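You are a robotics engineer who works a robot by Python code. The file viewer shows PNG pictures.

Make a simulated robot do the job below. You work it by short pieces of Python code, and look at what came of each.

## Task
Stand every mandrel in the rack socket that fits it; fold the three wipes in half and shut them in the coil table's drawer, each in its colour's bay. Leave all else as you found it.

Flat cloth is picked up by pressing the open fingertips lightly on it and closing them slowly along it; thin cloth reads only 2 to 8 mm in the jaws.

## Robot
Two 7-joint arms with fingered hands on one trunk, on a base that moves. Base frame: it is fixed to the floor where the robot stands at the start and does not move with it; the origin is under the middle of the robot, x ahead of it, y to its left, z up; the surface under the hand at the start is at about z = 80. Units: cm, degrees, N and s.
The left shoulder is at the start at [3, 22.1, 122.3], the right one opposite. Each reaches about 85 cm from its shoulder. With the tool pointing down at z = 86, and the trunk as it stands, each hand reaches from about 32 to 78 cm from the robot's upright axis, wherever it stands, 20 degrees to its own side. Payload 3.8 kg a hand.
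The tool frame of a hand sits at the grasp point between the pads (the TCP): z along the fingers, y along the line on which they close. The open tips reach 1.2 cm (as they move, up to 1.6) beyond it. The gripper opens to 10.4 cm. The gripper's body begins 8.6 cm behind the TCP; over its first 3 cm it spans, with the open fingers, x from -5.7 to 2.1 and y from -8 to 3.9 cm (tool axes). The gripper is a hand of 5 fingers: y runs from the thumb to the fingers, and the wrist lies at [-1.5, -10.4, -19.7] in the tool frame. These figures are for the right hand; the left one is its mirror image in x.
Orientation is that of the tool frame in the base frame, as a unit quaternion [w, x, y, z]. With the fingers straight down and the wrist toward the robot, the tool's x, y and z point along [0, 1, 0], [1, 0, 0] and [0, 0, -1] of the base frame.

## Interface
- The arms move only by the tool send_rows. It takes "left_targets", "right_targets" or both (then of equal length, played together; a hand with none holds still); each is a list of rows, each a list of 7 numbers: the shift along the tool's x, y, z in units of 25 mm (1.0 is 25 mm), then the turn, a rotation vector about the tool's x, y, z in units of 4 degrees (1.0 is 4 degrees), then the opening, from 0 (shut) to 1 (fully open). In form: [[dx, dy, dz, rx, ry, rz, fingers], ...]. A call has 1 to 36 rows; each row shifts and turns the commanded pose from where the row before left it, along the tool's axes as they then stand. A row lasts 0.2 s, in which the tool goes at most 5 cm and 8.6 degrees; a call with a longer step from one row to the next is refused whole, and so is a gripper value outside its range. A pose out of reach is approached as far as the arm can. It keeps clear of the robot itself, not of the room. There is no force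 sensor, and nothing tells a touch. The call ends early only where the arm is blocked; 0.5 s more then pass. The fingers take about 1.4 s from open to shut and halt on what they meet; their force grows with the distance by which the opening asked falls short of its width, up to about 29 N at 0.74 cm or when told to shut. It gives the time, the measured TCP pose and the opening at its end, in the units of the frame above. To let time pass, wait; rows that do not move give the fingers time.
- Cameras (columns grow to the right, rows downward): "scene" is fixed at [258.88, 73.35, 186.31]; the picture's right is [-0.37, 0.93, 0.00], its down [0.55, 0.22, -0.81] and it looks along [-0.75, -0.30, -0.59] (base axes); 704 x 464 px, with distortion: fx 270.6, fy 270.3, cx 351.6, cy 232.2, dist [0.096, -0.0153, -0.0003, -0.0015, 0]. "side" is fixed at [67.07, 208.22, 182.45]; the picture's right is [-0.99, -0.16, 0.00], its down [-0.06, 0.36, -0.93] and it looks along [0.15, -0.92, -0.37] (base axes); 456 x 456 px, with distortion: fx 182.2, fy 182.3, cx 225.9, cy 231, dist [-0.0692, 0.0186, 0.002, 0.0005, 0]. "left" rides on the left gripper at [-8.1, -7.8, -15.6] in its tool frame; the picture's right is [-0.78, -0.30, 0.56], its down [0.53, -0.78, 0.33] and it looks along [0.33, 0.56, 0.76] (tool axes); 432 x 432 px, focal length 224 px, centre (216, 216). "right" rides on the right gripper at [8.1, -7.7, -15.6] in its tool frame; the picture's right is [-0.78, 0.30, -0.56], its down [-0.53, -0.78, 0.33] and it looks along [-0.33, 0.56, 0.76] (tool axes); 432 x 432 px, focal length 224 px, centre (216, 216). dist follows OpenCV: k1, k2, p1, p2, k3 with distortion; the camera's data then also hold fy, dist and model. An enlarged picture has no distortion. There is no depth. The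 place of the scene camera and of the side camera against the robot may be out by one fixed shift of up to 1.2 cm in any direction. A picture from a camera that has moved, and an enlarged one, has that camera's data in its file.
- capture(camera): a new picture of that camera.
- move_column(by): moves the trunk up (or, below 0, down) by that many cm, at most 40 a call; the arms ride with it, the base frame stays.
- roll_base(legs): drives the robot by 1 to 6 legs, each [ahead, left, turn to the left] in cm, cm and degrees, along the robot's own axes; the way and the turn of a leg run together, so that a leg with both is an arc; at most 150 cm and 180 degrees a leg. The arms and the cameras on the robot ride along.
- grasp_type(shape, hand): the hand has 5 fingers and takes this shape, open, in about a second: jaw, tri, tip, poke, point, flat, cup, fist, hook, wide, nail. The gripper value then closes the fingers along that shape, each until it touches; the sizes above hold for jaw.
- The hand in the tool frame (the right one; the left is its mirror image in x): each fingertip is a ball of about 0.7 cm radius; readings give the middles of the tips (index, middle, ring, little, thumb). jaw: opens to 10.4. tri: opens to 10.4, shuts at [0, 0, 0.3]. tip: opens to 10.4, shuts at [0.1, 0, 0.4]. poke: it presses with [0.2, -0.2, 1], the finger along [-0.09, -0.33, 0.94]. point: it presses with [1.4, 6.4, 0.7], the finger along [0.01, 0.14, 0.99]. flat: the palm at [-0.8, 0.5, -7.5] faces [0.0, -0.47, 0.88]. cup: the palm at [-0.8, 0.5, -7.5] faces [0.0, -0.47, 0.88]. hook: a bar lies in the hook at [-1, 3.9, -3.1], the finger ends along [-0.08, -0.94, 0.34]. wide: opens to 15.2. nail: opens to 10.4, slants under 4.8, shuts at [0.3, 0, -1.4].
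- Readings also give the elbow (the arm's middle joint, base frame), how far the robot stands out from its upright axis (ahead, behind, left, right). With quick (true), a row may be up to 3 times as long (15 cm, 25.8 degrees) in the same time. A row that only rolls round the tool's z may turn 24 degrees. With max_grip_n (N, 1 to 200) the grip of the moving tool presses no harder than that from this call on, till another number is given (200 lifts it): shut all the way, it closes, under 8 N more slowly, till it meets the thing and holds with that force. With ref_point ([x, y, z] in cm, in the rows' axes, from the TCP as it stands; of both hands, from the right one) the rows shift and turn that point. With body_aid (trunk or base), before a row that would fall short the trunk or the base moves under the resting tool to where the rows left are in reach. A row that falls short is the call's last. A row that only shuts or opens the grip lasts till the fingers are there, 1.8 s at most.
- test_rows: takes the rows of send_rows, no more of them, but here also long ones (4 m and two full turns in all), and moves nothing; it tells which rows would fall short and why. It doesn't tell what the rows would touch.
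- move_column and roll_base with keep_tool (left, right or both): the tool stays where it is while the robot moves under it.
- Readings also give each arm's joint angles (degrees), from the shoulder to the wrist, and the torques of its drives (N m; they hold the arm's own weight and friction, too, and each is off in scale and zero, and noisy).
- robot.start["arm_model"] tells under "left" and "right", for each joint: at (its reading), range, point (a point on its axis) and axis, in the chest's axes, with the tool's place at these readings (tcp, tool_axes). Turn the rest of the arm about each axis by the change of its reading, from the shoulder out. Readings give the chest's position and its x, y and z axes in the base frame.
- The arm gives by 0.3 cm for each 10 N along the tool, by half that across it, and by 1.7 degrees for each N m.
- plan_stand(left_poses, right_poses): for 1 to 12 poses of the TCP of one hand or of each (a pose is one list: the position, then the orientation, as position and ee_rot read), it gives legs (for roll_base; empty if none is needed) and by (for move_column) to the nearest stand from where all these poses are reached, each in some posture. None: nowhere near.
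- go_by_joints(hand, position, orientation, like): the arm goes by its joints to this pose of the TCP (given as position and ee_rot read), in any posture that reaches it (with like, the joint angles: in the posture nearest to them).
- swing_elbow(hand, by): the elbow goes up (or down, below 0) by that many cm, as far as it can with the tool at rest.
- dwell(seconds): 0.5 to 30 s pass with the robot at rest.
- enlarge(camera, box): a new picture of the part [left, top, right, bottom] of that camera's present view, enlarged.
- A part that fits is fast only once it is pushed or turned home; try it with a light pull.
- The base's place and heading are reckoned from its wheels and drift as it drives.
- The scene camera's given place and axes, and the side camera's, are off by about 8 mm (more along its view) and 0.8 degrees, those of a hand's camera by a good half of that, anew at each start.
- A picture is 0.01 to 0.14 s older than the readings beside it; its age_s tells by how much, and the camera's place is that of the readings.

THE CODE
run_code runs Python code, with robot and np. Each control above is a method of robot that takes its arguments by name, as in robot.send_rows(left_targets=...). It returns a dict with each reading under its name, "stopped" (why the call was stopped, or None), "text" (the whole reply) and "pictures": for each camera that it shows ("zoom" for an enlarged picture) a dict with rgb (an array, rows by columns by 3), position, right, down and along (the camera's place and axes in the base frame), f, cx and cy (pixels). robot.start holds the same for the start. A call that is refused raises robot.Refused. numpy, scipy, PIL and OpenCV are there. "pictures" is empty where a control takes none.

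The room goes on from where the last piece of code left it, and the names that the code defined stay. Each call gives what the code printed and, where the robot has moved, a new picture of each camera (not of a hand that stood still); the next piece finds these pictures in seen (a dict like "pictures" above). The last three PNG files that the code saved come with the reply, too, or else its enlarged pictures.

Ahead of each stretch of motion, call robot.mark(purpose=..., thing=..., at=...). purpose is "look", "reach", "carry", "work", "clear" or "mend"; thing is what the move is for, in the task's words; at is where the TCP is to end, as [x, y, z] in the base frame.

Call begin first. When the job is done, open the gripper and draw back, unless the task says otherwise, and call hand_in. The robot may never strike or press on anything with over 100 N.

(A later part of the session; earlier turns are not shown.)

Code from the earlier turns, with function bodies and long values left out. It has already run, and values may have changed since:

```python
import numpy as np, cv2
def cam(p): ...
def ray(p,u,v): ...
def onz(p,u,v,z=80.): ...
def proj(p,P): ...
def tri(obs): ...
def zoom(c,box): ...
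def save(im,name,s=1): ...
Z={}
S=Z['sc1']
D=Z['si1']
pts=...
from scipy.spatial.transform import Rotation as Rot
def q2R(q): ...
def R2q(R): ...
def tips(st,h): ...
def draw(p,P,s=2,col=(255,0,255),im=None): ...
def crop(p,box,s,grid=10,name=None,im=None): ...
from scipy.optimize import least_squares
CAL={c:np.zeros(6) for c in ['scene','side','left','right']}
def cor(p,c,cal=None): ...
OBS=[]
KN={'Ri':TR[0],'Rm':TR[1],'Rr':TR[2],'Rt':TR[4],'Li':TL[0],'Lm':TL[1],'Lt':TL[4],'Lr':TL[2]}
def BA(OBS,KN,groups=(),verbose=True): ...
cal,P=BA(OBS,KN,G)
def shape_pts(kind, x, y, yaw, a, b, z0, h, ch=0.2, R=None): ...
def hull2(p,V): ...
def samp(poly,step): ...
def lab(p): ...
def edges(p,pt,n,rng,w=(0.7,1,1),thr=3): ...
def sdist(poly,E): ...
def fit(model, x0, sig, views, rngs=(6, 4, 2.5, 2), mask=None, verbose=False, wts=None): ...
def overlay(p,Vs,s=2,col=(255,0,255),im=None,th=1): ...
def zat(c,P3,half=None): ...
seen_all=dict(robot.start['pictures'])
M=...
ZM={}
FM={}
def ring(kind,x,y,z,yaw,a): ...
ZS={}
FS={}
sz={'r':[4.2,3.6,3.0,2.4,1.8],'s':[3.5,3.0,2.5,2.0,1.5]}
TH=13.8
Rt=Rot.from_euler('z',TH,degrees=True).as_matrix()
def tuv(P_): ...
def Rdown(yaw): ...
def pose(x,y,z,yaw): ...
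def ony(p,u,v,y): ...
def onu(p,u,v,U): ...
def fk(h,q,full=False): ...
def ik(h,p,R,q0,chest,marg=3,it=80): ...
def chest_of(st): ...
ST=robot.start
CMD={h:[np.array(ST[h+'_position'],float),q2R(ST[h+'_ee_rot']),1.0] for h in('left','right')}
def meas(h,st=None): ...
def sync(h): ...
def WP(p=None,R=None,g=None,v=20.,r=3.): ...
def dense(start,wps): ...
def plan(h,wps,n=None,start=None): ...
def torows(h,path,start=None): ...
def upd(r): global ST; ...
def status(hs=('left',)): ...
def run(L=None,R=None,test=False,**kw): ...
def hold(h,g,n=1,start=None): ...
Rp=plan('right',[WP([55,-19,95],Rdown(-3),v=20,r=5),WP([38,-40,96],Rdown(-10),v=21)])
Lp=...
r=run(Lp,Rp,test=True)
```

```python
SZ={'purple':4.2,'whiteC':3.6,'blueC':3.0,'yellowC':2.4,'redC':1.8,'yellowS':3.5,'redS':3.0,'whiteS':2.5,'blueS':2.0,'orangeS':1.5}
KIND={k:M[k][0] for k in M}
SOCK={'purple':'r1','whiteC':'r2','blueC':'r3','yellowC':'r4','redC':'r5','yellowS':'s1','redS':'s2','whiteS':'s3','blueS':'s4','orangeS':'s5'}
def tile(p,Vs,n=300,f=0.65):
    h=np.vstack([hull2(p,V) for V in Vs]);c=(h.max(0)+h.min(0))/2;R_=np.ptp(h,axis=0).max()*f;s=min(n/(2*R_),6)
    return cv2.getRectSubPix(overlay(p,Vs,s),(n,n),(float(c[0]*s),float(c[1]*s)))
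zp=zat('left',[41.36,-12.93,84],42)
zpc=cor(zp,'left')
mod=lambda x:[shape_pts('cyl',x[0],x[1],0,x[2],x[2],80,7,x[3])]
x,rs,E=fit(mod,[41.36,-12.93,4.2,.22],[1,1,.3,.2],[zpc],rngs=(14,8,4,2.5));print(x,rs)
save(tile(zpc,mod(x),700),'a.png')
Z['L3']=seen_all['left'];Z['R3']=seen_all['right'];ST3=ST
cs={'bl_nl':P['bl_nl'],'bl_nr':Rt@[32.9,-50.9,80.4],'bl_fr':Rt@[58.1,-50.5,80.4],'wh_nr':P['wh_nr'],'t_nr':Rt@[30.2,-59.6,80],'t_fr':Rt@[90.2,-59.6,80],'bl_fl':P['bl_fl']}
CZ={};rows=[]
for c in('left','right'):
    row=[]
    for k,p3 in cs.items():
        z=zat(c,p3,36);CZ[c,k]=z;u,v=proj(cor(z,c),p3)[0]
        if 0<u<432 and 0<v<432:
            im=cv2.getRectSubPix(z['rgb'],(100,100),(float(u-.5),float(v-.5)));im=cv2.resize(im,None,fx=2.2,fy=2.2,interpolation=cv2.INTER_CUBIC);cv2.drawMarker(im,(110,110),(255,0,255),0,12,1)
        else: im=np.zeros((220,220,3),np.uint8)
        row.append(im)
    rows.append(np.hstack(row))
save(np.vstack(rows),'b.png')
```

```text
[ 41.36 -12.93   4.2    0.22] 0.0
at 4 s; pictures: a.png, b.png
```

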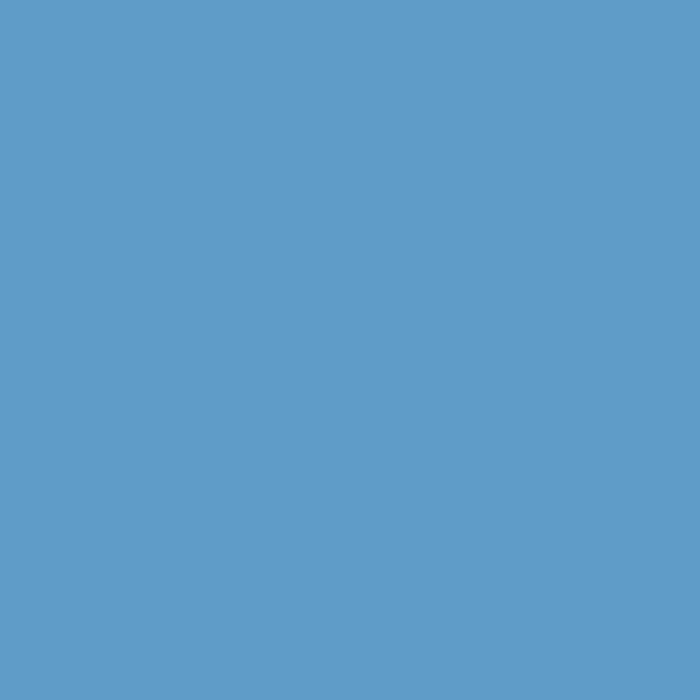

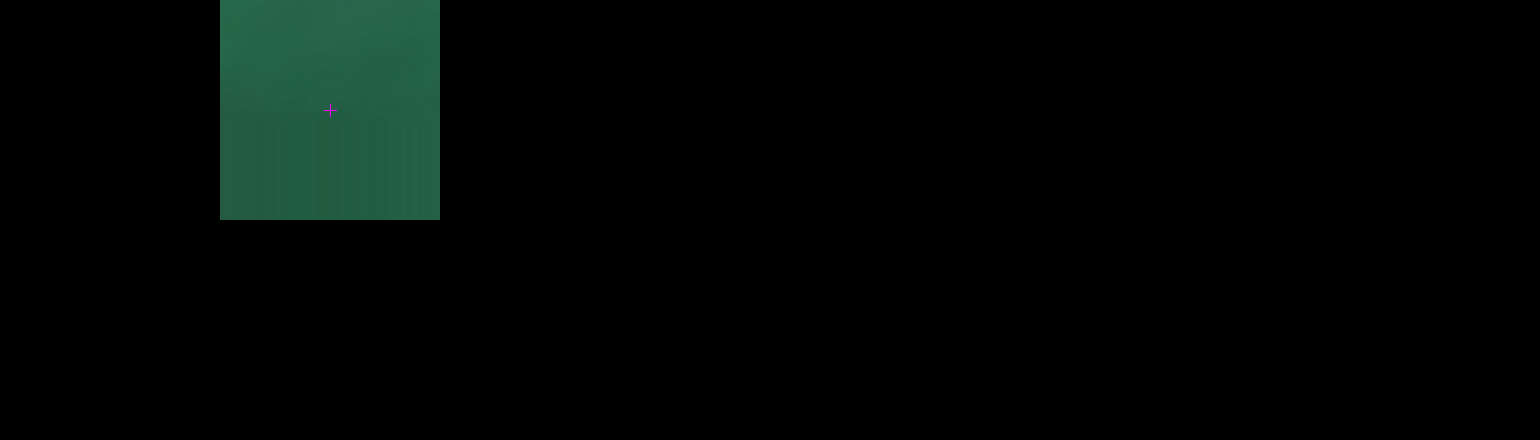

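```python
_cap={}
def cap(c):
    if c not in _cap or _cap[c][0]!=ST['time']:
        _cap[c]=(ST['time'],robot.capture(camera=c)['pictures'][c])
    return _cap[c][1]
def zat(c,P3,half=None):
    base=cor(cap(c),c);u,v=proj(base,P3)[0];H,W=base['rgb'].shape[:2]
    hw=(W/12 if half is None else half);hh=hw*H/W
    u=np.clip(u,hw,W-hw-1);v=np.clip(v,hh,H-hh-1)
    return zoom(c,[int(u-hw),int(v-hh),int(u-hw)+int(np.ceil(2*hw)),int(v-hh)+int(np.ceil(2*hh))])
zp=zat('left',[41.36,-12.93,84],42)
zpc=cor(zp,'left')
mod=lambda x:[shape_pts('cyl',x[0],x[1],0,x[2],x[2],80,7,x[3])]
x,rs,E=fit(mod,[41.36,-12.93,4.2,.22],[1,1,.3,.2],[zpc],rngs=(14,8,4,2.5));print(x,rs)
save(tile(zpc,mod(x),700),'a.png')
Z['L3']=cap('left');Z['R3']=cap('right');ST3=ST
CZ={};rows=[]
for c in('left','right'):
    row=[]
    for k,p3 in cs.items():
        z=zat(c,p3,36);CZ[c,k]=z;u,v=proj(cor(z,c),p3)[0]
        if 0<u<432 and 0<v<432:
            im=cv2.getRectSubPix(z['rgb'],(100,100),(float(u-.5),float(v-.5)));im=cv2.resize(im,None,fx=2.2,fy=2.2,interpolation=cv2.INTER_CUBIC);cv2.drawMarker(im,(110,110),(255,0,255),0,12,1)
        else: im=np.zeros((220,220,3),np.uint8)
        row.append(im)
    rows.append(np.hstack(row))
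save(np.vstack(rows),'b.png')
```

```text
[ 41.16 -12.98   4.15   0.34] 0.30629531428809836
at 4 s; pictures: a.png, b.png
```

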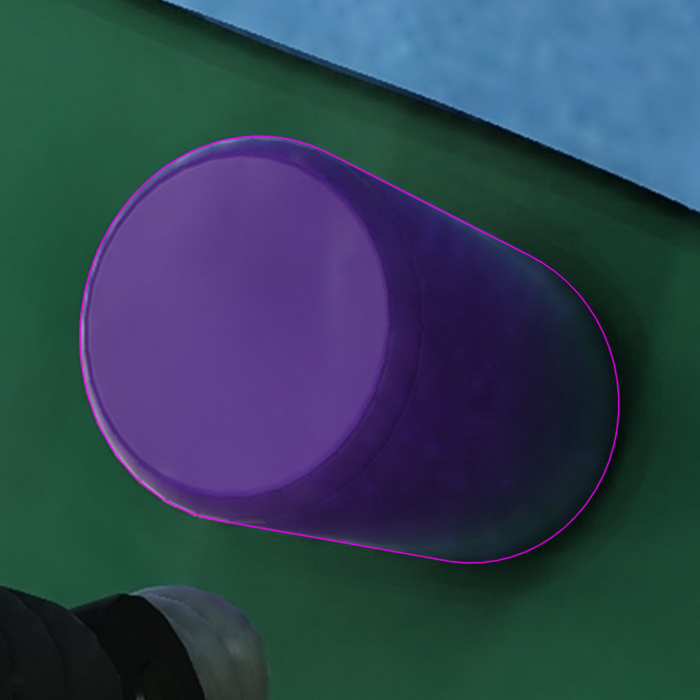

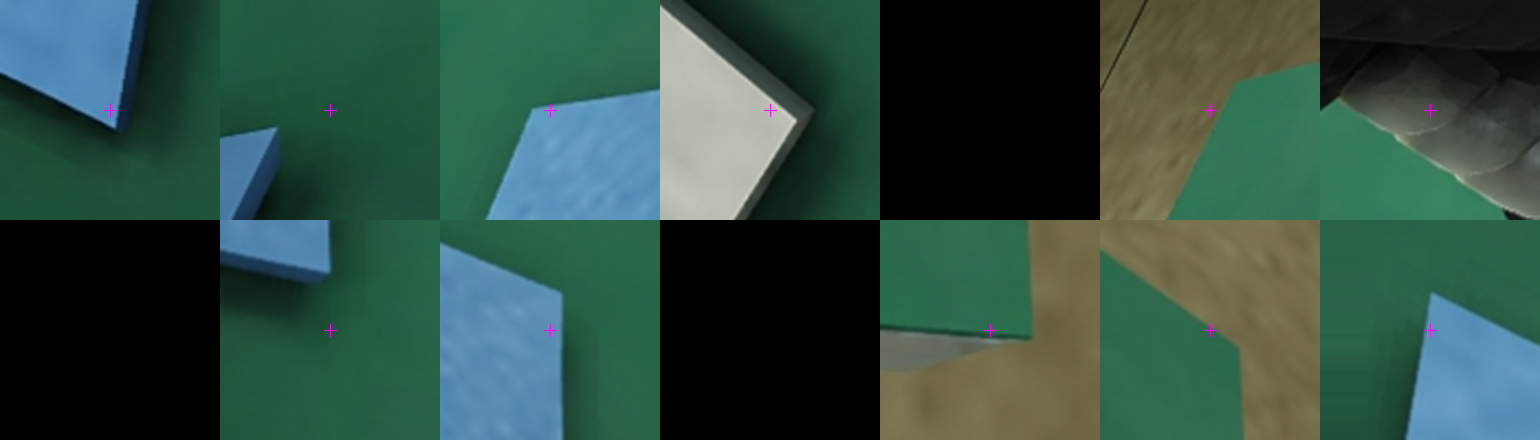

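```python
new={('left','bl_nl'):(117,129),('left','bl_nr'):(57,127),('left','bl_fr'):(92,108),('left','wh_nr'):(137,120),('left','t_fr'):(136,81),
('right','bl_nr'):(110,52),('right','bl_fr'):(123,73),('right','t_nr'):(151,118),('right','t_fr'):(140,127),('right','bl_fl'):(111,72)}
for (c,k),(a,b) in new.items():
    z=CZ[c,k];u,v=proj(cor(z,c),cs[k])[0];OBS.append((k,c,z,u+(a-110)/2.2,v+(b-110)/2.2,2.5))
OBS.append(('t_nr','side',D,481/2,98/2,1));OBS.append(('t_fr','side',D,10/2,110/2,1))
OBS.append(('bl_nr','side',D,478/2,123/2,1));OBS.append(('bl_fr','side',D,275/2,129/2,1))
OBS=[o for o in OBS if not(o[0]=='Li' and o[1]=='side') and not o[0].endswith('Top') and not (o[0][0] in 'rs' and o[0][1].isdigit())]
# replace clicked centres by the centres of per-view outline fits
def viewfit(k,c,pic,x0,rngs=(4,3,2.5)):
    pc=cor(pic,c);mod=lambda x:[shape_pts(KIND[k],x[0],x[1],x[2],SZ[k],SZ[k],x[3],7,0.3)]
    x,rs,E=fit(mod,[x0[0],x0[1],x0[2],80],[1,1,5,.3],[pc],rngs=rngs)
    for nm,dz in(('Top',7),('Bot',0)):
        u,v=proj(pc,[x[0],x[1],x[3]+dz])[0];OBS.append((k+nm,c,pic,u,v,(0.4 if c in('scene','side') else 1.5)*(1 if nm=='Top' else 1.5)))
    return x,rs
for k in M:
    for c,pic in [('scene',S),('side',D)]+([ZM[k]] if k in ZM else []): viewfit(k,c,pic,FM[k])
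viewfit('purple','left',zp,[41.16,-12.98,0])
def sockfit(k,c,pic,x0,rngs=(2,2,2)):
    pc=cor(pic,c);a0=sz[k[0]][int(k[1])-1]+(0.17 if k[0]=='r' else 0.24)
    mod=lambda x:[ring(k[0],x[0],x[1],83.15,x[2],a0+x[3]),ring(k[0],x[0],x[1],83.15,x[2],a0+.88+x[3])]
    x,rs,E=fit(mod,[x0[0],x0[1],13.8,0],[.5,.5,2,.1],[pc],rngs=rngs)
    u,v=proj(pc,[x[0],x[1],83.15])[0]
    return x,rs,(k,c,pic,u,v,0.4 if c in('scene','side') else 1.5)
for k in FS:
    x0=Rt@[67.08 if k[0]=='r' else 75.08,7.22+7.755*(int(k[1])-1),0]
    for c,pic in [('scene',S),('side',D)]+([('left',ZS[k])] if k in ZS else []):
        x,rs,o=sockfit(k,c,pic,x0);OBS.append(o)
G=[([k+'Top' for k in M],0.03),([k+'Bot' for k in M]+['t_nr','t_fr'],0.04),(list(FS),0.02),([k for k in pts if k[:3] in('wh_','or_','bl_')]+['bl_nr','bl_fr'],0.05)]
cal,P=BA(OBS,KN,G);CAL.update(cal)
for c in CAL: print(c,CAL[c])
for k in P: print(k,P[k],tuv(P[k]))
```

```text
rms 0.40081719755419376
scene [ 0.6   0.38  0.22 -1.3   0.63  0.45]
side [-0.31  0.07  0.29  0.05  0.18 -0.31]
left [-0.18 -0.1  -0.06 -0.18 -0.15  0.2 ]
right [ 0.15  0.17 -0.37 -0.27  0.07 -0.42]
bl_fl [ 62.54 -10.99  80.45] [ 58.11 -25.59  80.45]
bl_fr [ 68.88 -35.05  80.4 ] [ 58.53 -50.47  80.4 ]
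bl_nl [ 38.02 -17.16  80.4 ] [ 32.83 -25.74  80.4 ]
bl_nr [ 44.54 -41.31  80.4 ] [ 33.4  -50.74  80.4 ]
blueCBot [85.36  8.34 79.88] [ 84.89 -12.26  79.88]
blueCTop [85.35  8.35 86.89] [ 84.88 -12.25  86.89]
blueSBot [44.6  65.36 79.86] [58.9  52.84 79.86]
blueSTop [44.58 65.35 86.92] [58.88 52.83 86.92]
or_fl [45.18 59.02 80.42] [57.95 46.54 80.42]
or_fr [51.94 35.21 80.39] [58.84 21.8  80.39]
or_nl [20.92 52.51 80.42] [32.84 46.   80.42]
or_nr [27.58 28.71 80.41] [33.63 21.3  80.41]
orangeSBot [73.79  1.98 79.89] [ 72.13 -15.68  79.89]
orangeSTop [73.9   2.04 86.93] [ 72.26 -15.65  86.93]
purpleBot [ 41.27 -12.95  79.88] [ 36.99 -22.42  79.88]
purpleTop [ 41.26 -12.96  86.9 ] [ 36.97 -22.43  86.9 ]
r1 [63.38 23.09 83.08] [67.06  7.3  83.08]
r2 [61.53 30.6  83.07] [67.05 15.04 83.07]
r3 [59.69 38.14 83.07] [67.06 22.8  83.07]
r4 [57.86 45.66 83.07] [67.09 30.54 83.07]
r5 [56.03 53.19 83.07] [67.1  38.29 83.07]
rack_fl [67.08 60.36 80.65] [79.54 42.62 80.65]
rack_fr [76.61 21.78 80.76] [79.59  2.88 80.76]
rack_nl [50.68 56.41 80.71] [62.67 42.69 80.71]
redCBot [80.11  1.12 79.88] [ 78.06 -18.02  79.88]
redCTop [80.1   1.14 86.89] [ 78.06 -18.    86.89]
redSBot [41.08 25.74 79.87] [46.03 15.19 79.87]
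redSTop [41.08 25.76 86.92] [46.04 15.22 86.92]
s1 [71.16 25.01 83.07] [75.07  7.32 83.07]
s2 [69.33 32.53 83.07] [75.08 15.05 83.07]
s3 [67.49 40.04 83.07] [75.09 22.79 83.07]
s4 [65.64 47.55 83.07] [75.09 30.52 83.07]
s5 [63.8  55.1  83.06] [75.11 38.29 83.06]
t_fr [101.59 -36.95  79.87] [ 89.84 -60.12  79.87]
t_nr [ 43.52 -51.36  79.88] [ 30.02 -60.26  79.88]
wh_fl [55.   23.25 80.41] [58.95  9.46 80.41]
wh_fr [59.67 -1.09 80.4 ] [ 57.69 -15.29  80.4 ]
wh_nl [30.36 18.78 80.41] [33.96 11.   80.41]
wh_nr [34.84 -5.66 80.39] [ 32.48 -13.8   80.39]
whiteCBot [69.59 -3.76 79.89] [ 66.68 -20.25  79.89]
whiteCTop [69.61 -3.73 86.92] [ 66.71 -20.22  86.92]
whiteSBot [75.08 48.89 79.87] [84.58 29.57 79.87]
whiteSTop [75.07 48.88 86.93] [84.56 29.56 86.93]
yellowCBot [53.6  25.99 79.87] [58.26 12.45 79.87]
yellowCTop [53.59 25.99 86.91] [58.24 12.46 86.91]
yellowSBot [66.45  7.63 79.89] [66.35 -8.44 79.89]
yellowSTop [66.53  7.7  86.93] [66.44 -8.39 86.93]
Ri [ 64.33 -10.91  90.76] [ 59.87 -25.94  90.76]
Rm [ 64.52 -12.59  90.71] [ 59.65 -27.62  90.71]
Rr [ 64.45 -14.23  91.16] [ 59.2  -29.19  91.16]
Rt [ 52.66 -11.49  90.97] [ 48.4  -23.72  90.97]
Li [35.63 20.08 83.01] [39.39 11.   83.01]
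Lm [35.9  21.85 82.93] [40.08 12.66 82.93]
Lt [23.96 20.79 83.14] [28.23 14.47 83.14]
Lr [35.97 23.58 83.29] [40.56 14.32 83.29]
at 4 s; pictures: none, as the robot has not moved
```

```python
ZT=79.9;ZR=83.07;ZG=85.4
MP={k:np.array([*(P[k+'Top'][:2]*0.6+P[k+'Bot'][:2]*0.4),FM[k][2]]) for k in M}
SP={k:(Rt@[67.07 if k[0]=='r' else 75.09,7.3+7.745*(int(k[1])-1),0])[:2] for k in FS}
name={'purple':'purple round mandrel','whiteC':'white round mandrel','blueC':'blue round mandrel','yellowC':'yellow round mandrel','redC':'red round mandrel','yellowS':'yellow square mandrel','redS':'red square mandrel','whiteS':'white square mandrel','blueS':'blue square mandrel','orangeS':'orange square mandrel'}
k='purple'
pg=np.r_[MP[k][:2],ZG]
robot.mark(purpose='reach',thing=name[k],at=list(pg))
path=plan('left',[WP(pg,Rdown(-25),0.56,v=9)])
path+=[(path[-1][0],path[-1][1],0.0)]
run(path,max_grip_n=12);status();print(ST['left_fingertips'])
GR=meas('left')
save(zat('left',[*MP[k][:2],84],70),'a.png',1.5)
```

```text
left p [ 41.14 -13.01  85.38] err [-0.12 -0.05 -0.02] rot err [ 0.06 -0.1  -0.16] w 3.44 q [30.9, 2.6, -59.0, 98.6, 2.7, -80.1, 37.6]
t 7.0 stopped None base [-0.09, 0.05, 0.1] chest [-0.99, -0.04, 122.36]
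[[-0.77, 2.31, 0.47], [0.79, 2.4, 0.37], [2.42, -0.67, -5.98], [3.59, -0.69, -6.62], [-0.07, -2.66, 0.3]]
at 7 s; pictures: scene, left, side, a.png
```

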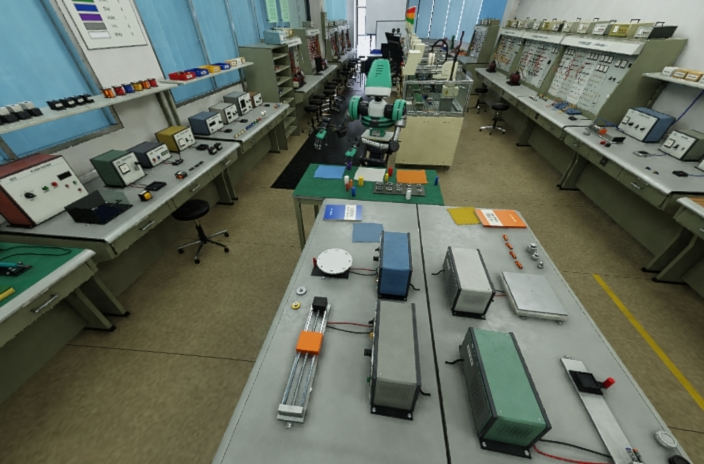

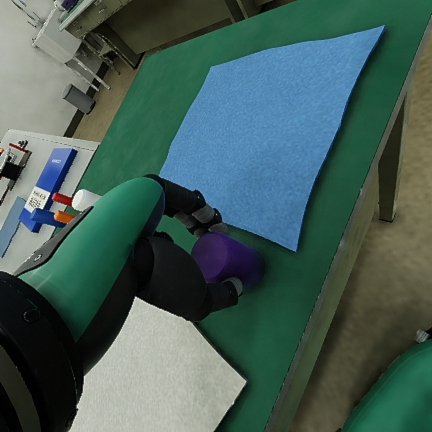

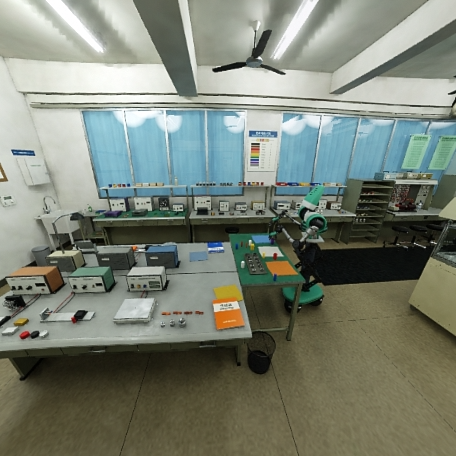

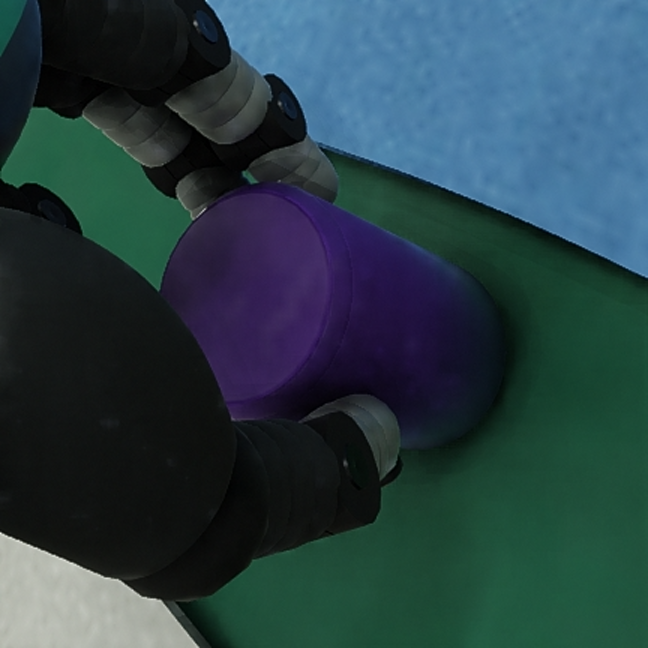

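```python
k='purple'
hov=np.r_[SP['r1'],ZG+ZR-ZT+1.0]
robot.mark(purpose='carry',thing=name[k],at=[*SP['r1'],ZG+0.8])
p0=CMD['left'][0]
path=plan('left',[WP([p0[0],p0[1],92.5],v=12,r=4),WP([hov[0],hov[1],93.5],Rdown(12),v=20,r=3.5),WP(hov,Rdown(12),v=10)])
r=run(path,test=True)
if 'would fall short' not in r['text']:
    run(path);status();print(ST['left_fingertips'])
    zz=zat('left',[*SP['r1'],85],72);save(zz,'a.png',2)
```

```text
every row is in reach
left fingertips at the last pose, as now bent (base frame): [[65.9, 22.7, 89.2], [65.6, 24.3, 89.2], [62.2, 25.3, 95.6], [62.0, 26.4, 96.2], [60.8, 22.4, 89.3]]
left p [63.4  23.06 89.41] err [ 0.01 -0.03 -0.16] rot err [ 0.09 -0.07 -0.23] w 3.4 q [44.3, 25.7, -31.5, 79.1, 18.6, -73.4, 35.3]
t 10.7 stopped None base [-0.09, 0.05, 0.1] chest [-0.98, -0.02, 122.43]
[[-0.77, 2.31, 0.47], [1.01, 2.42, 0.38], [2.52, -0.42, -6.62], [3.68, -0.61, -7.03], [-0.01, -2.63, 0.31]]
at 11 s; pictures: scene, left, side, a.png
```

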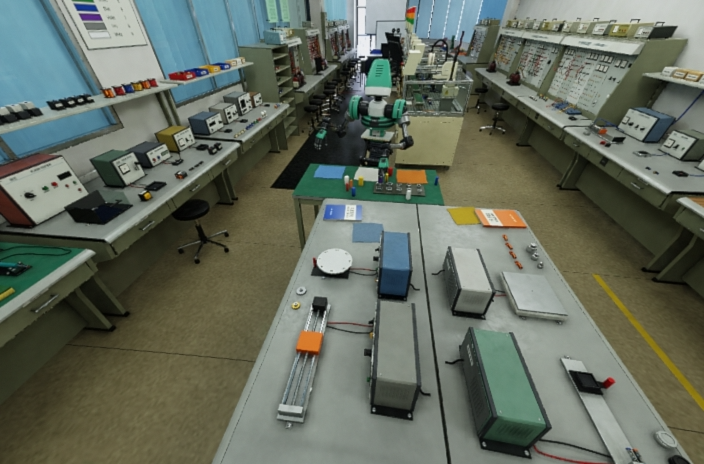

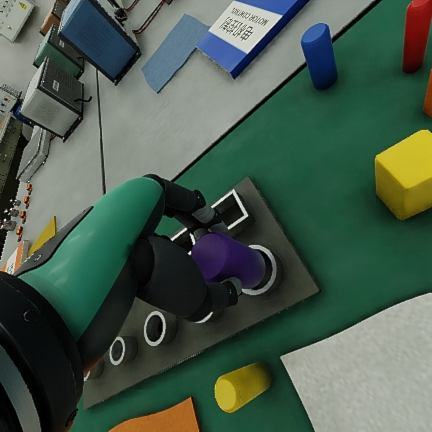

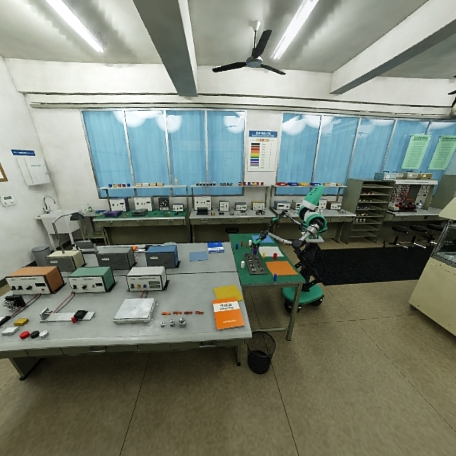

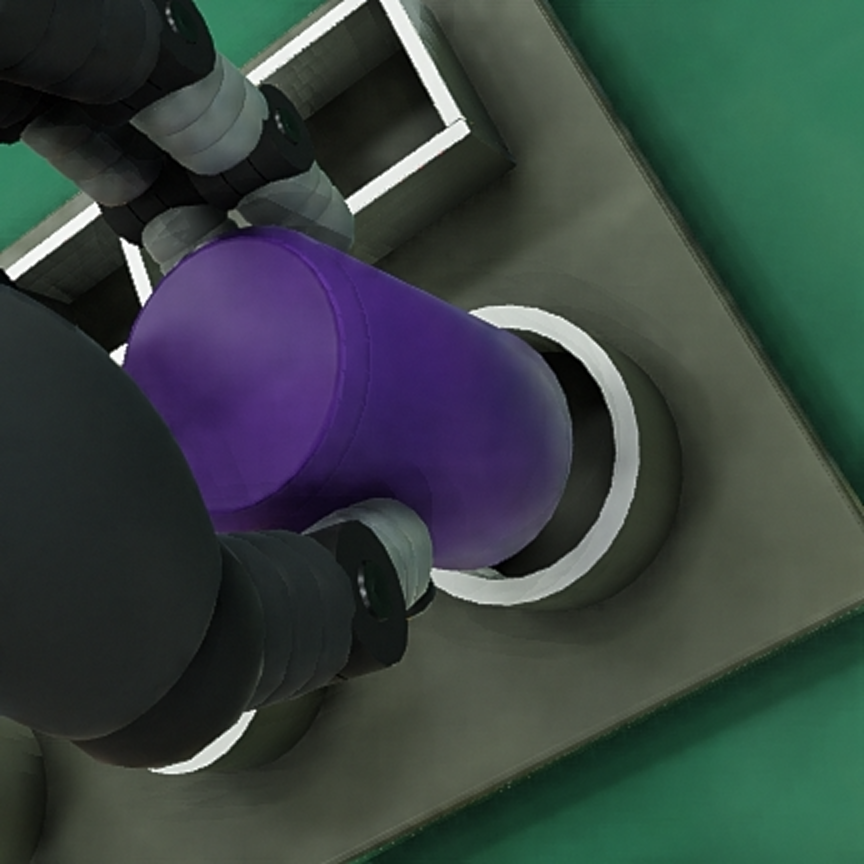

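```python
HUE={'purple':272,'blue':220,'yellow':52,'red':358,'orange':26}
def colmask(k,p,E,c):
    col=k.rstrip('CS');d=c-E;d/=np.linalg.norm(d,axis=1)[:,None]+1e-9
    hsv=cv2.cvtColor(np.ascontiguousarray(p['rgb']).astype(np.float32)/255,cv2.COLOR_RGB2HSV)
    def at(Q):
        Q=np.clip(Q.astype(int),0,[hsv.shape[1]-1,hsv.shape[0]-1]);return hsv[Q[:,1],Q[:,0]]
    off=5 if p['f']>700 and np.linalg.norm(p['position']-[60,20,85])<120 else 3
    a=at(E+d*off)
    if col=='white': return (a[:,1]<0.25)&(a[:,2]>0.3)
    return (np.abs((a[:,0]-HUE[col]+180)%360-180)<28)&(a[:,1]>0.2)
def mod_held(k,x):
    return [shape_pts(KIND[k],x[0],x[1],x[5],SZ[k],SZ[k],x[2],7,0.3,R=Rot.from_rotvec(np.radians([x[3],x[4],0])).as_matrix())]
def held(k,x0,sig=(.5,.5,.12,3,3,5),show='a.png',fixed=True,rngs=(12,6,3,2)):
    c=np.array(x0[:3])+[0,0,3]
    zl=zat('left',c,52);views=[cor(zl,'left')]
    if fixed: views+=[wcor(zat('scene',toW(c)),'scene'),wcor(zat('side',toW(c)),'side')]
    mod=lambda x:mod_held(k,x)
    cen=[proj(p,c)[0] for p in views]
    mk=lambda vi,p,e:colmask(k,p,e,cen[vi])
    x,rs,E=fit(mod,x0,sig,views[:1],rngs=rngs[:2],mask=mk)
    x1,rs,E=fit(mod,x,sig,views[:1],rngs=rngs[2:],mask=mk)
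    if fixed:
        x=x1.copy();x[2]=x0[2]
        x,rs,E=fit(mod,x1,sig,views,rngs=(3,2.5,2),mask=mk,wts=[.6,1,1])
    else: x=x1
    print('hand cam only',x1,' all',x,'res',round(rs,2),[len(e) for _,_,e in E])
    return x,views
BASE=np.eye(4) # reckoned frame -> true (start) frame
def toW(p): return BASE[:3,:3]@np.array(p)+BASE[:3,3]
def toB(p): return BASE[:3,:3].T@(np.array(p)-BASE[:3,3])
def wcor(p,c):
    q=cor(p,c);q['position']=toB(q['position'])
    for a in('right','down','along'): q[a]=BASE[:3,:3].T@q[a]
    return q
def rimmask(vi,p,e):
    L=lab(p);mx=cv2.dilate(L[...,0].astype(np.float32),np.ones((7,7),np.uint8));Q=np.clip(e.astype(int),0,[L.shape[1]-1,L.shape[0]-1])
    return mx[Q[:,1],Q[:,0]]>150
def sockmod(s,x):
    a0=sz[s[0]][int(s[1])-1]+(0.17 if s[0]=='r' else 0.24)
    return [ring(s[0],x[0],x[1],ZR,x[2],a0+x[3]),ring(s[0],x[0],x[1],ZR,x[2],a0+.86+x[3])]
def socket(s,pc=None,rngs=(4,3,2),occ=None):
    x0=[*toB([*SP[s],ZR])[:2],TH-byaw(),0]
    if pc is None: pc=cor(zat('left',[x0[0],x0[1],ZR],42),'left')
    def mk(vi,p,e):
        m=rimmask(vi,p,e)
        if occ is not None: m&=sdist(hull2(p,occ),e)>4
        return m
    x,rs,E=fit(lambda x:sockmod(s,x),x0,[.5,.5,1,.05],[pc],rngs=rngs,mask=mk)
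    print(s,x,'shift',x[:2]-x0[:2],'res',round(rs,2),[len(e) for _,_,e in E]);return x,pc
def byaw(): return np.degrees(np.arctan2(BASE[1,0],BASE[0,0]))
p,R=meas('left')
b=p+R@GR[1].T@(np.r_[MP[k][:2],ZT]-GR[0])
xh,views=held(k,[*b,0,0,0]);print('pred',b)
xs,pc=socket('r1',occ=mod_held(k,xh)[0])
save(np.hstack([tile(v,mod_held(k,xh)+sockmod('r1',xs),480) for v in views]),'a.png')
```

```text
hand cam only [63.46 23.18 83.84  0.45 -1.02  1.69]  all [63.47 23.22 83.82  0.73 -1.08  2.66] res 0.3 [51, 72, 64]
pred [63.47 23.17 83.93]
r1 [63.42 22.92 13.72 -0.05] shift [ 0.03 -0.17] res 0.4 [57, 74]
at 11 s; pictures: a.png
```

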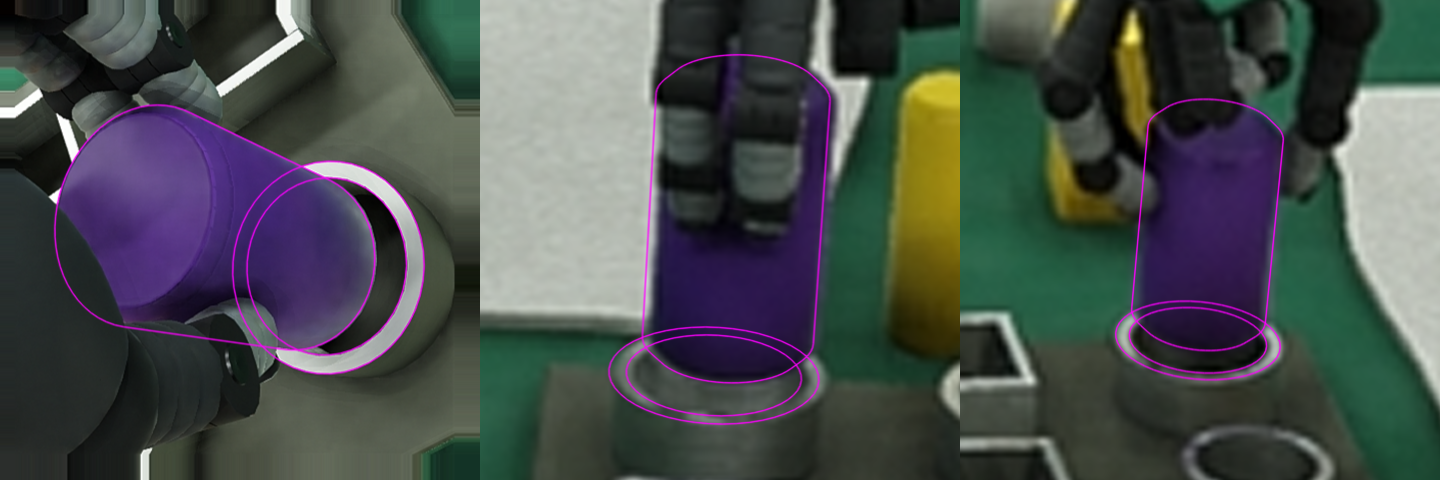

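```python
def addsock(s,occ=None):
    z=zat('left',[*SP[s],ZR],42);x,pc=socket(s,cor(z,'left'),rngs=(8,4,2),occ=occ)
    u,v=proj(pc,[x[0],x[1],ZR])[0];OBS.append((s,'left',z,u,v,1.5));return tile(pc,sockmod(s,x),250)
T=[addsock('r1',mod_held(k,xh)[0]),addsock('r3'),addsock('r4'),addsock('s1')]
for kk in ['yellowC','blueC']:
    z=zat('left',[*MP[kk][:2],83.5],42);x,rs=viewfit(kk,'left',z,MP[kk],rngs=(10,5,2.5));print(kk,x,rs,MP[kk])
    T.append(tile(cor(z,'left'),[shape_pts(KIND[kk],x[0],x[1],x[2],SZ[kk],SZ[kk],x[3],7,0.3)],250))
save(np.hstack(T),'a.png')
cal,P=BA(OBS,KN,G);CAL.update(cal)
for c in CAL: print(c,CAL[c])
for kk in list(FS)+['t_nr','purpleBot','blueCBot']: print(kk,P[kk],tuv(P[kk]))
```

```text
r1 [63.42 22.92 13.78 -0.05] shift [ 0.03 -0.17] res 0.41 [57, 74]
r3 [59.76 37.86 13.68 -0.04] shift [ 0.06 -0.27] res 0.24 [120, 120]
r4 [57.84 45.76 13.76 -0.02] shift [-0.01  0.1 ] res 0.43 [56, 28]
s1 [71.14 24.83 14.   -0.01] shift [-0.04 -0.17] res 0.38 [45, 77]
yellowC [53.68 25.87  5.82 79.71] 0.22232420747783896 [53.59 25.99  5.13]
blueC [85.59  8.26  0.43 79.75] 0.2085847171932409 [85.35  8.35 -0.73]
res r4 left [ 6.18 -1.15]
rms 0.4879881930907256
scene [-0.21  0.29  0.52 -1.31  0.81  0.53]
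side [-0.61  0.01  0.62  0.04  0.27 -0.23]
left [-0.3  -0.05 -0.06 -0.06  0.03  0.41]
right [ 0.19  0.17 -0.34 -0.38  0.06 -0.3 ]
r1 [63.44 23.   83.05] [67.1   7.2  83.05]
r2 [61.62 30.51 83.05] [67.12 14.93 83.05]
r3 [59.83 38.04 83.05] [67.18 22.67 83.05]
r4 [57.96 45.6  83.06] [67.17 30.46 83.06]
r5 [56.18 53.09 83.05] [67.22 38.16 83.05]
s1 [71.2  24.88 83.04] [75.08  7.18 83.04]
s2 [69.42 32.41 83.04] [75.14 14.91 83.04]
s3 [67.6  39.92 83.04] [75.17 22.64 83.04]
s4 [65.77 47.42 83.05] [75.18 30.37 83.05]
s5 [63.95 54.97 83.04] [75.22 38.12 83.04]
t_nr [ 43.46 -51.41  79.85] [ 29.95 -60.29  79.85]
purpleBot [ 41.32 -12.9   79.86] [ 37.05 -22.38  79.86]
blueCBot [85.41  8.22 79.86] [ 84.9  -12.39  79.86]
at 11 s; pictures: a.png
```

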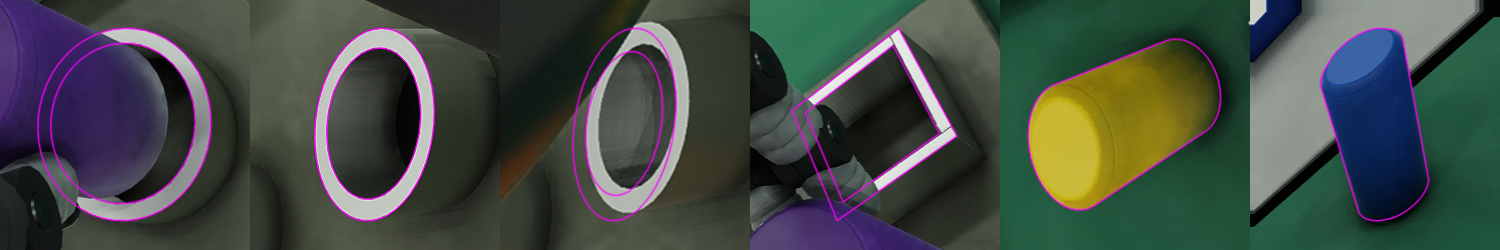

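```python
i=[j for j,o in enumerate(OBS) if o[0]=='r4' and o[1]=='left'][-1];OBS.pop(i)
cal,P=BA(OBS,KN,G);CAL.update(cal)
for c in CAL: print(c,CAL[c])
def refresh():
    global ZT,ZR,TH
    ZT=np.mean([P[k+'Bot'][2] for k in M]);ZR=np.mean([P[k][2] for k in FS])
    for k in M: MP[k][:2]=P[k+'Top'][:2]*0.6+P[k+'Bot'][:2]*0.4
    def f(x): return np.concatenate([(Rot.from_euler('z',x[2],degrees=True).as_matrix()@[x[3]*(k[0]=='s'),x[4]*(int(k[1])-1),0])[:2]+x[:2]-P[k][:2] for k in FS])
    x=least_squares(f,[63.4,23,13.8,8,7.75]).x;print('rack',x,'ZT',ZT,'ZR',ZR,'max res',np.abs(f(x)).max());TH=x[2]
    for k in FS: SP[k]=(Rot.from_euler('z',x[2],degrees=True).as_matrix()@[x[3]*(k[0]=='s'),x[4]*(int(k[1])-1),0])[:2]+x[:2]
refresh()
b=p+R@GR[1].T@(np.r_[MP[k][:2],ZT]-GR[0])
xh,views=held(k,[*b,0,0,0]);print('pred',b)
xs,pc=socket('r1',occ=mod_held(k,xh)[0])
save(np.hstack([tile(v,mod_held(k,xh)+sockmod('r1',xs),480) for v in views]),'a.png')
```

```text
rms 0.423467910201889
scene [-0.18  0.3   0.49 -1.31  0.8   0.55]
side [-0.72  0.09  0.7   0.06  0.3  -0.24]
left [-0.31 -0.1  -0.07 -0.15  0.03  0.45]
right [ 0.2   0.17 -0.33 -0.4   0.03 -0.31]
rack [63.45 23.01 13.54  8.    7.74] ZT 79.84752877214547 ZR 83.03507453577473 max res 0.0160561104585355
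hand cam only [63.46 23.23 83.88  0.21 -0.79  1.83]  all [63.48 23.24 83.83 -0.04 -0.58  0.48] res 0.26 [52, 75, 65]
pred [63.49 23.26 83.88]
r1 [63.45 23.01 13.5  -0.03] shift [-0.    0.01] res 0.31 [59, 74]
at 11 s; pictures: a.png
```

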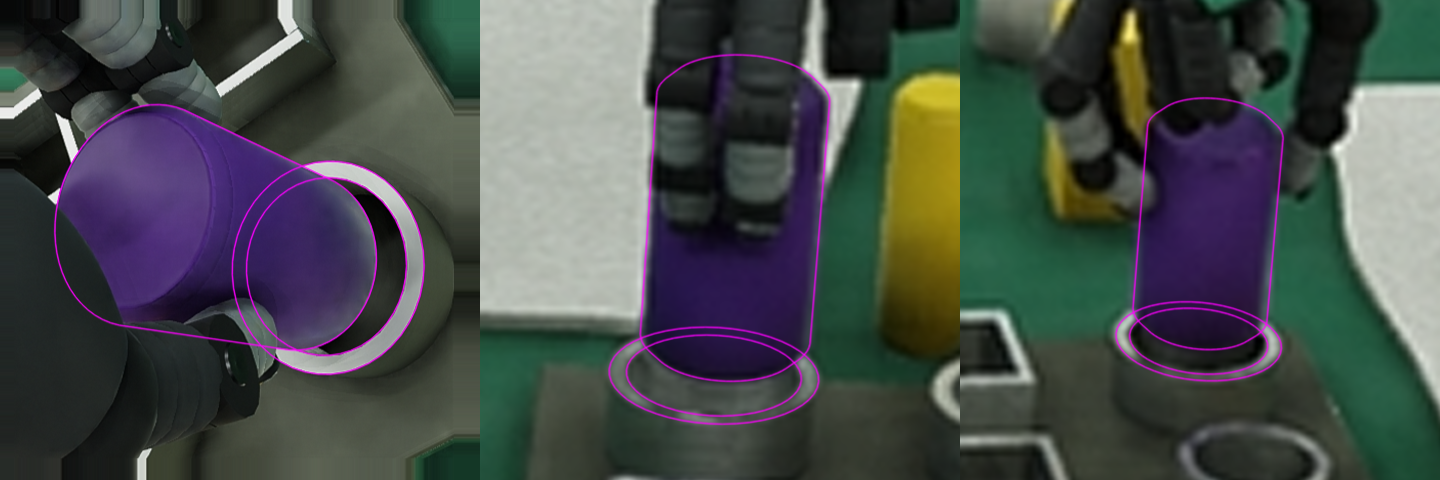

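```python
def insert(k,xh,xs,tilt=True,floor=None,extra=0.0):
    floor=ZT+0.8 if floor is None else floor
    pm,Rm=meas('left');pc_,Rc_,g=CMD['left']
    dR=np.eye(3)
    if tilt: dR=Rot.from_rotvec(np.radians([-xh[3],-xh[4],0])).as_matrix()
    if KIND[k]=='box': dR=Rot.from_euler('z',(xs[2]-xh[5]+45)%90-45,degrees=True).as_matrix()@dR
    off=dR@(pm-xh[:3])           # TCP from the mandrel's foot
    e=np.r_[(pc_-pm)[:2]*0.5,0]  # half of the standing error persists
    R2=dR@Rc_
    p1=np.r_[xs[:2],ZR+0.35]+off+e;p2=np.r_[xs[:2],floor-extra]+off+e
    path=plan('left',[WP(p1,R2,v=4,r=0.2),WP(p2,R2,v=3.5)])
    run(path);status()
    p,R=meas('left');b=p+R@Rm.T@(xh[:3]-pm);print('foot if rigid',b,'target',xs[:2],floor)
    return b
b=insert(k,xh,xs);print(ST['left_fingertips'],ST['left_joint torques'])
xh2,views=held(k,[*b,0,0,0],sig=(.3,.3,.5,3,3,5))
save(np.hstack([tile(v,mod_held(k,xh2)+sockmod('r1',xs),480) for v in views]),'a.png')
```

```text
left p [63.43 22.8  86.5 ] err [ 0.   -0.04  0.27] rot err [-0.14 -0.35  0.34] w 3.43 q [42.9, 24.2, -32.3, 75.6, 16.9, -69.8, 36.3]
t 12.1 stopped None base [-0.09, 0.05, 0.1] chest [-1.13, -0.09, 122.57]
foot if rigid [63.47 22.96 80.92] target [63.45 23.01] 80.64752877214546
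[[-0.77, 2.31, 0.47], [1.01, 2.42, 0.38], [2.52, -0.42, -6.62], [3.68, -0.61, -7.03], [-0.1, -2.63, 0.32]] [14.14, 2.49, 3.76, 3.42, -0.25, 0.62, -0.05]
hand cam only [63.87 23.61 80.3   2.92 -2.53  2.04]  all [63.54 23.21 80.62  1.02 -0.91  0.73] res 0.28 [49, 24, 36]
at 12 s; pictures: scene, left, side, a.png
```

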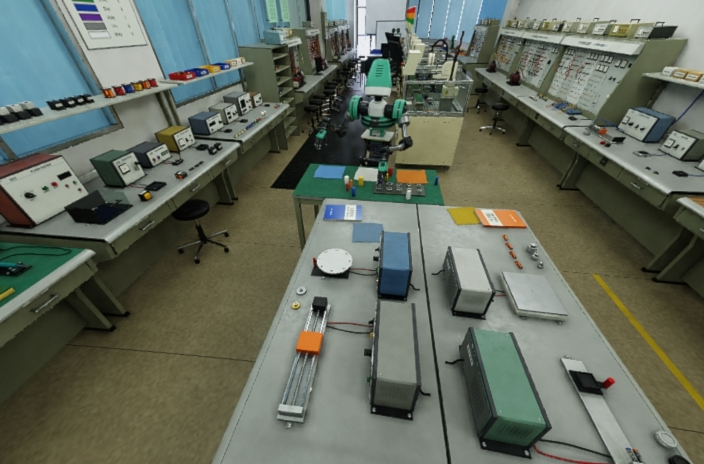

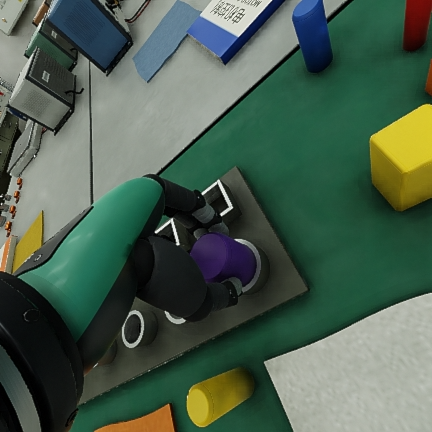

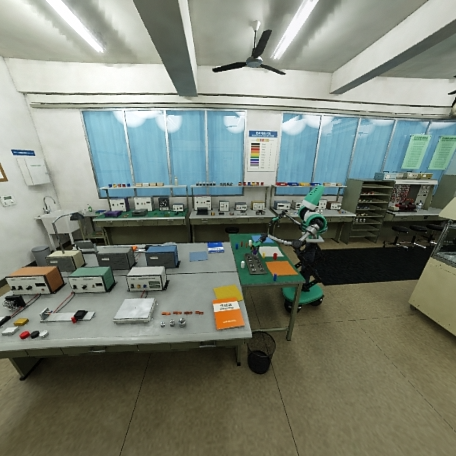

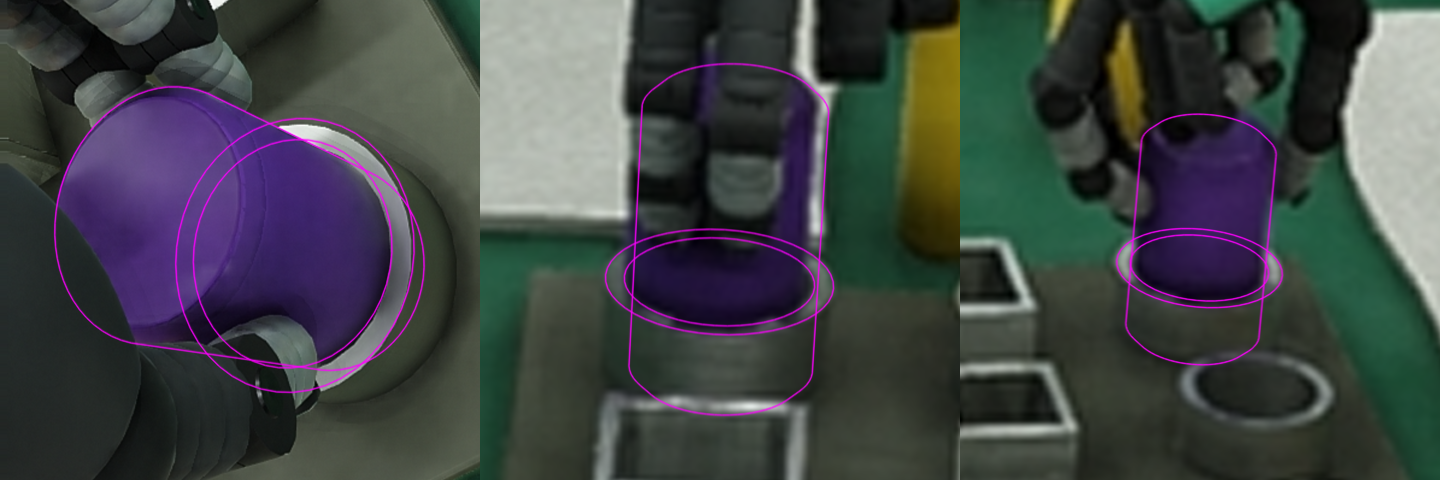

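```python
def gopen(k,extra): return (SZ[k]+extra-(0.45 if KIND[k]=='cyl' else 0))/10.4
def release_rows(k,extra=1.8):
    p,R,_=CMD['left'];g=gopen(k,extra);return [(p,R,g),(p,R,g)]
def chk(path,**kw):
    # test in pieces of at most 36 rows, by thinning the path
    idx=np.unique(np.linspace(0,len(path)-1,min(len(path),36)).round().astype(int))
    r=robot.test_rows(left_targets=torows('left',[path[i] for i in idx]))
    ok='would fall short' not in r['text']
    if not ok: print(r['text'])
    return ok
def fetch(prev,k,Rg,via=(),zt=92.0,extra=2.6,dx=(0,0,0),close=True,N=12):
    global GR
    pg=np.r_[toB([*MP[k][:2],ZT])[:2],ZT+5.55]+dx
    p0,R0,_=CMD['left'];pre=release_rows(prev) if prev else []
    st0=pre[-1] if pre else CMD['left']
    g=gopen(k,extra)
    up=[WP([p0[0],p0[1],zt+0.7],v=11,r=3.0)] if prev else []
    path=plan('left',up+list(via)+[WP([pg[0],pg[1],zt],Rg,g,v=21,r=3.0),WP(pg,Rg,g,v=9)],start=st0)
    if not chk(path): return False
    if prev:
        n=next(i for i,q in enumerate(path) if q[0][2]>89.8)
        robot.mark(purpose='clear',thing=name[prev],at=[float(a) for a in path[n][0]])
        run(pre)
    robot.mark(purpose='reach',thing=name[k],at=[float(a) for a in pg])
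    r=run(path+([(pg,Rg,0.0)] if close else []),max_grip_n=N);status();print(ST['left_fingertips'])
    GR=meas('left')
    return not r['stopped']
def carry(k,Rp,zt=94.5,via=()):
    s=SOCK[k];sp=toB([*SP[s],ZR])
    foot=GR[1].T@(np.r_[toB([*MP[k][:2],ZT])[:2],ZT]-GR[0])
    hov=np.r_[sp[:2],ZR+1.0]-Rp@foot
    p0=CMD['left'][0]
    path=plan('left',[WP([p0[0],p0[1],zt],v=13,r=3.5)]+list(via)+[WP([hov[0],hov[1],zt+0.5],Rp,v=20,r=3.0),WP(hov,Rp,v=10)])
    if not chk(path): return False
    robot.mark(purpose='carry',thing=name[k],at=[float(a) for a in hov-[0,0,3.0]])
    r=run(path);status();print(ST['left_fingertips']);return not r['stopped']
def survey(k,yaw=None):
    global xh,xs
    p,R=meas('left');dR=R@GR[1].T
    b=p+dR@(np.r_[toB([*MP[k][:2],ZT])[:2],ZT]-GR[0])
    y0=MP[k][2]-byaw()+np.degrees(np.arctan2(dR[1,0],dR[0,0]))
    print('pred',b,y0)
    xh,views=held(k,[*b,0,0,y0])
    xs,pc=socket(SOCK[k],occ=mod_held(k,xh)[0])
    save(np.hstack([tile(v,mod_held(k,xh)+sockmod(SOCK[k],xs),480) for v in views]),'a.png')
    print('foot minus socket',xh[:2]-xs[:2])
def topz(k):
    c=toB([*SP[SOCK[k]],ZT+4.5]);views=[wcor(zat('scene',toW(c)),'scene'),wcor(zat('side',toW(c)),'side')]
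    mod=lambda x:[shape_pts(KIND[k],x[0],x[1],TH-byaw(),SZ[k],SZ[k],ZR,x[2]-ZR,0.3,R=Rot.from_rotvec(np.radians([x[3],x[4],0])).as_matrix())]
    x,rs,E=fit(mod,[c[0],c[1],ZT+8,0,0],[.3,.3,1,3,3],views,rngs=(4,3,2));print(k,'seated',x,'socket',c[:2],round(rs,2))
    return np.hstack([tile(v,mod(x),300) for v in views])
if fetch('purple','yellowC',Rdown(12)) and ST['left_gripper_width']>1.0:
    if carry('yellowC',Rdown(18),zt=93):
        survey('yellowC');save(topz('purple'),'b.png')
```

```text
left p [53.76 25.8  85.29] err [ 0.05 -0.14 -0.11] rot err [ 0.07  0.09 -0.14] w 1.88 q [24.1, 37.5, -26.3, 101.3, 18.8, -73.1, 41.3]
t 17.8 stopped None base [-0.09, 0.05, 0.1] chest [-1.06, -0.06, 122.63]
[[-0.92, 1.07, 0.44], [0.85, 1.5, 0.33], [2.56, -0.76, -5.55], [3.54, -0.75, -6.06], [0.02, -2.19, 0.3]]
left p [58.19 45.44 89.47] err [ 0.12 -0.02 -0.01] rot err [ 0.25 -0.04  0.07] w 1.68 q [31.3, 46.3, -14.0, 80.0, 34.9, -65.7, 22.1]
t 20.5 stopped None base [-0.09, 0.05, 0.1] chest [-0.96, 0.06, 122.6]
[[-0.92, 1.07, 0.44], [0.84, 1.25, 0.31], [2.5, -0.46, -6.48], [3.76, -0.61, -7.06], [0.01, -1.85, 0.35]]
pred [58.14 45.59 84.03] 11.343193772358905
hand cam only [57.87 45.49 84.01 -1.38  0.11 10.19]  all [57.88 45.5  83.98 -1.54  0.14  9.64] res 0.25 [101, 54, 51]
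r4 [58.09 45.63 13.55 -0.  ] shift [0.07 0.05] res 0.24 [13, 5]
foot minus socket [-0.21 -0.13]
purple seated [63.45 22.93 87.85  0.25  0.7 ] socket [63.45 23.01] 0.35
at 20 s; pictures: scene, left, side, a.png, b.png
```

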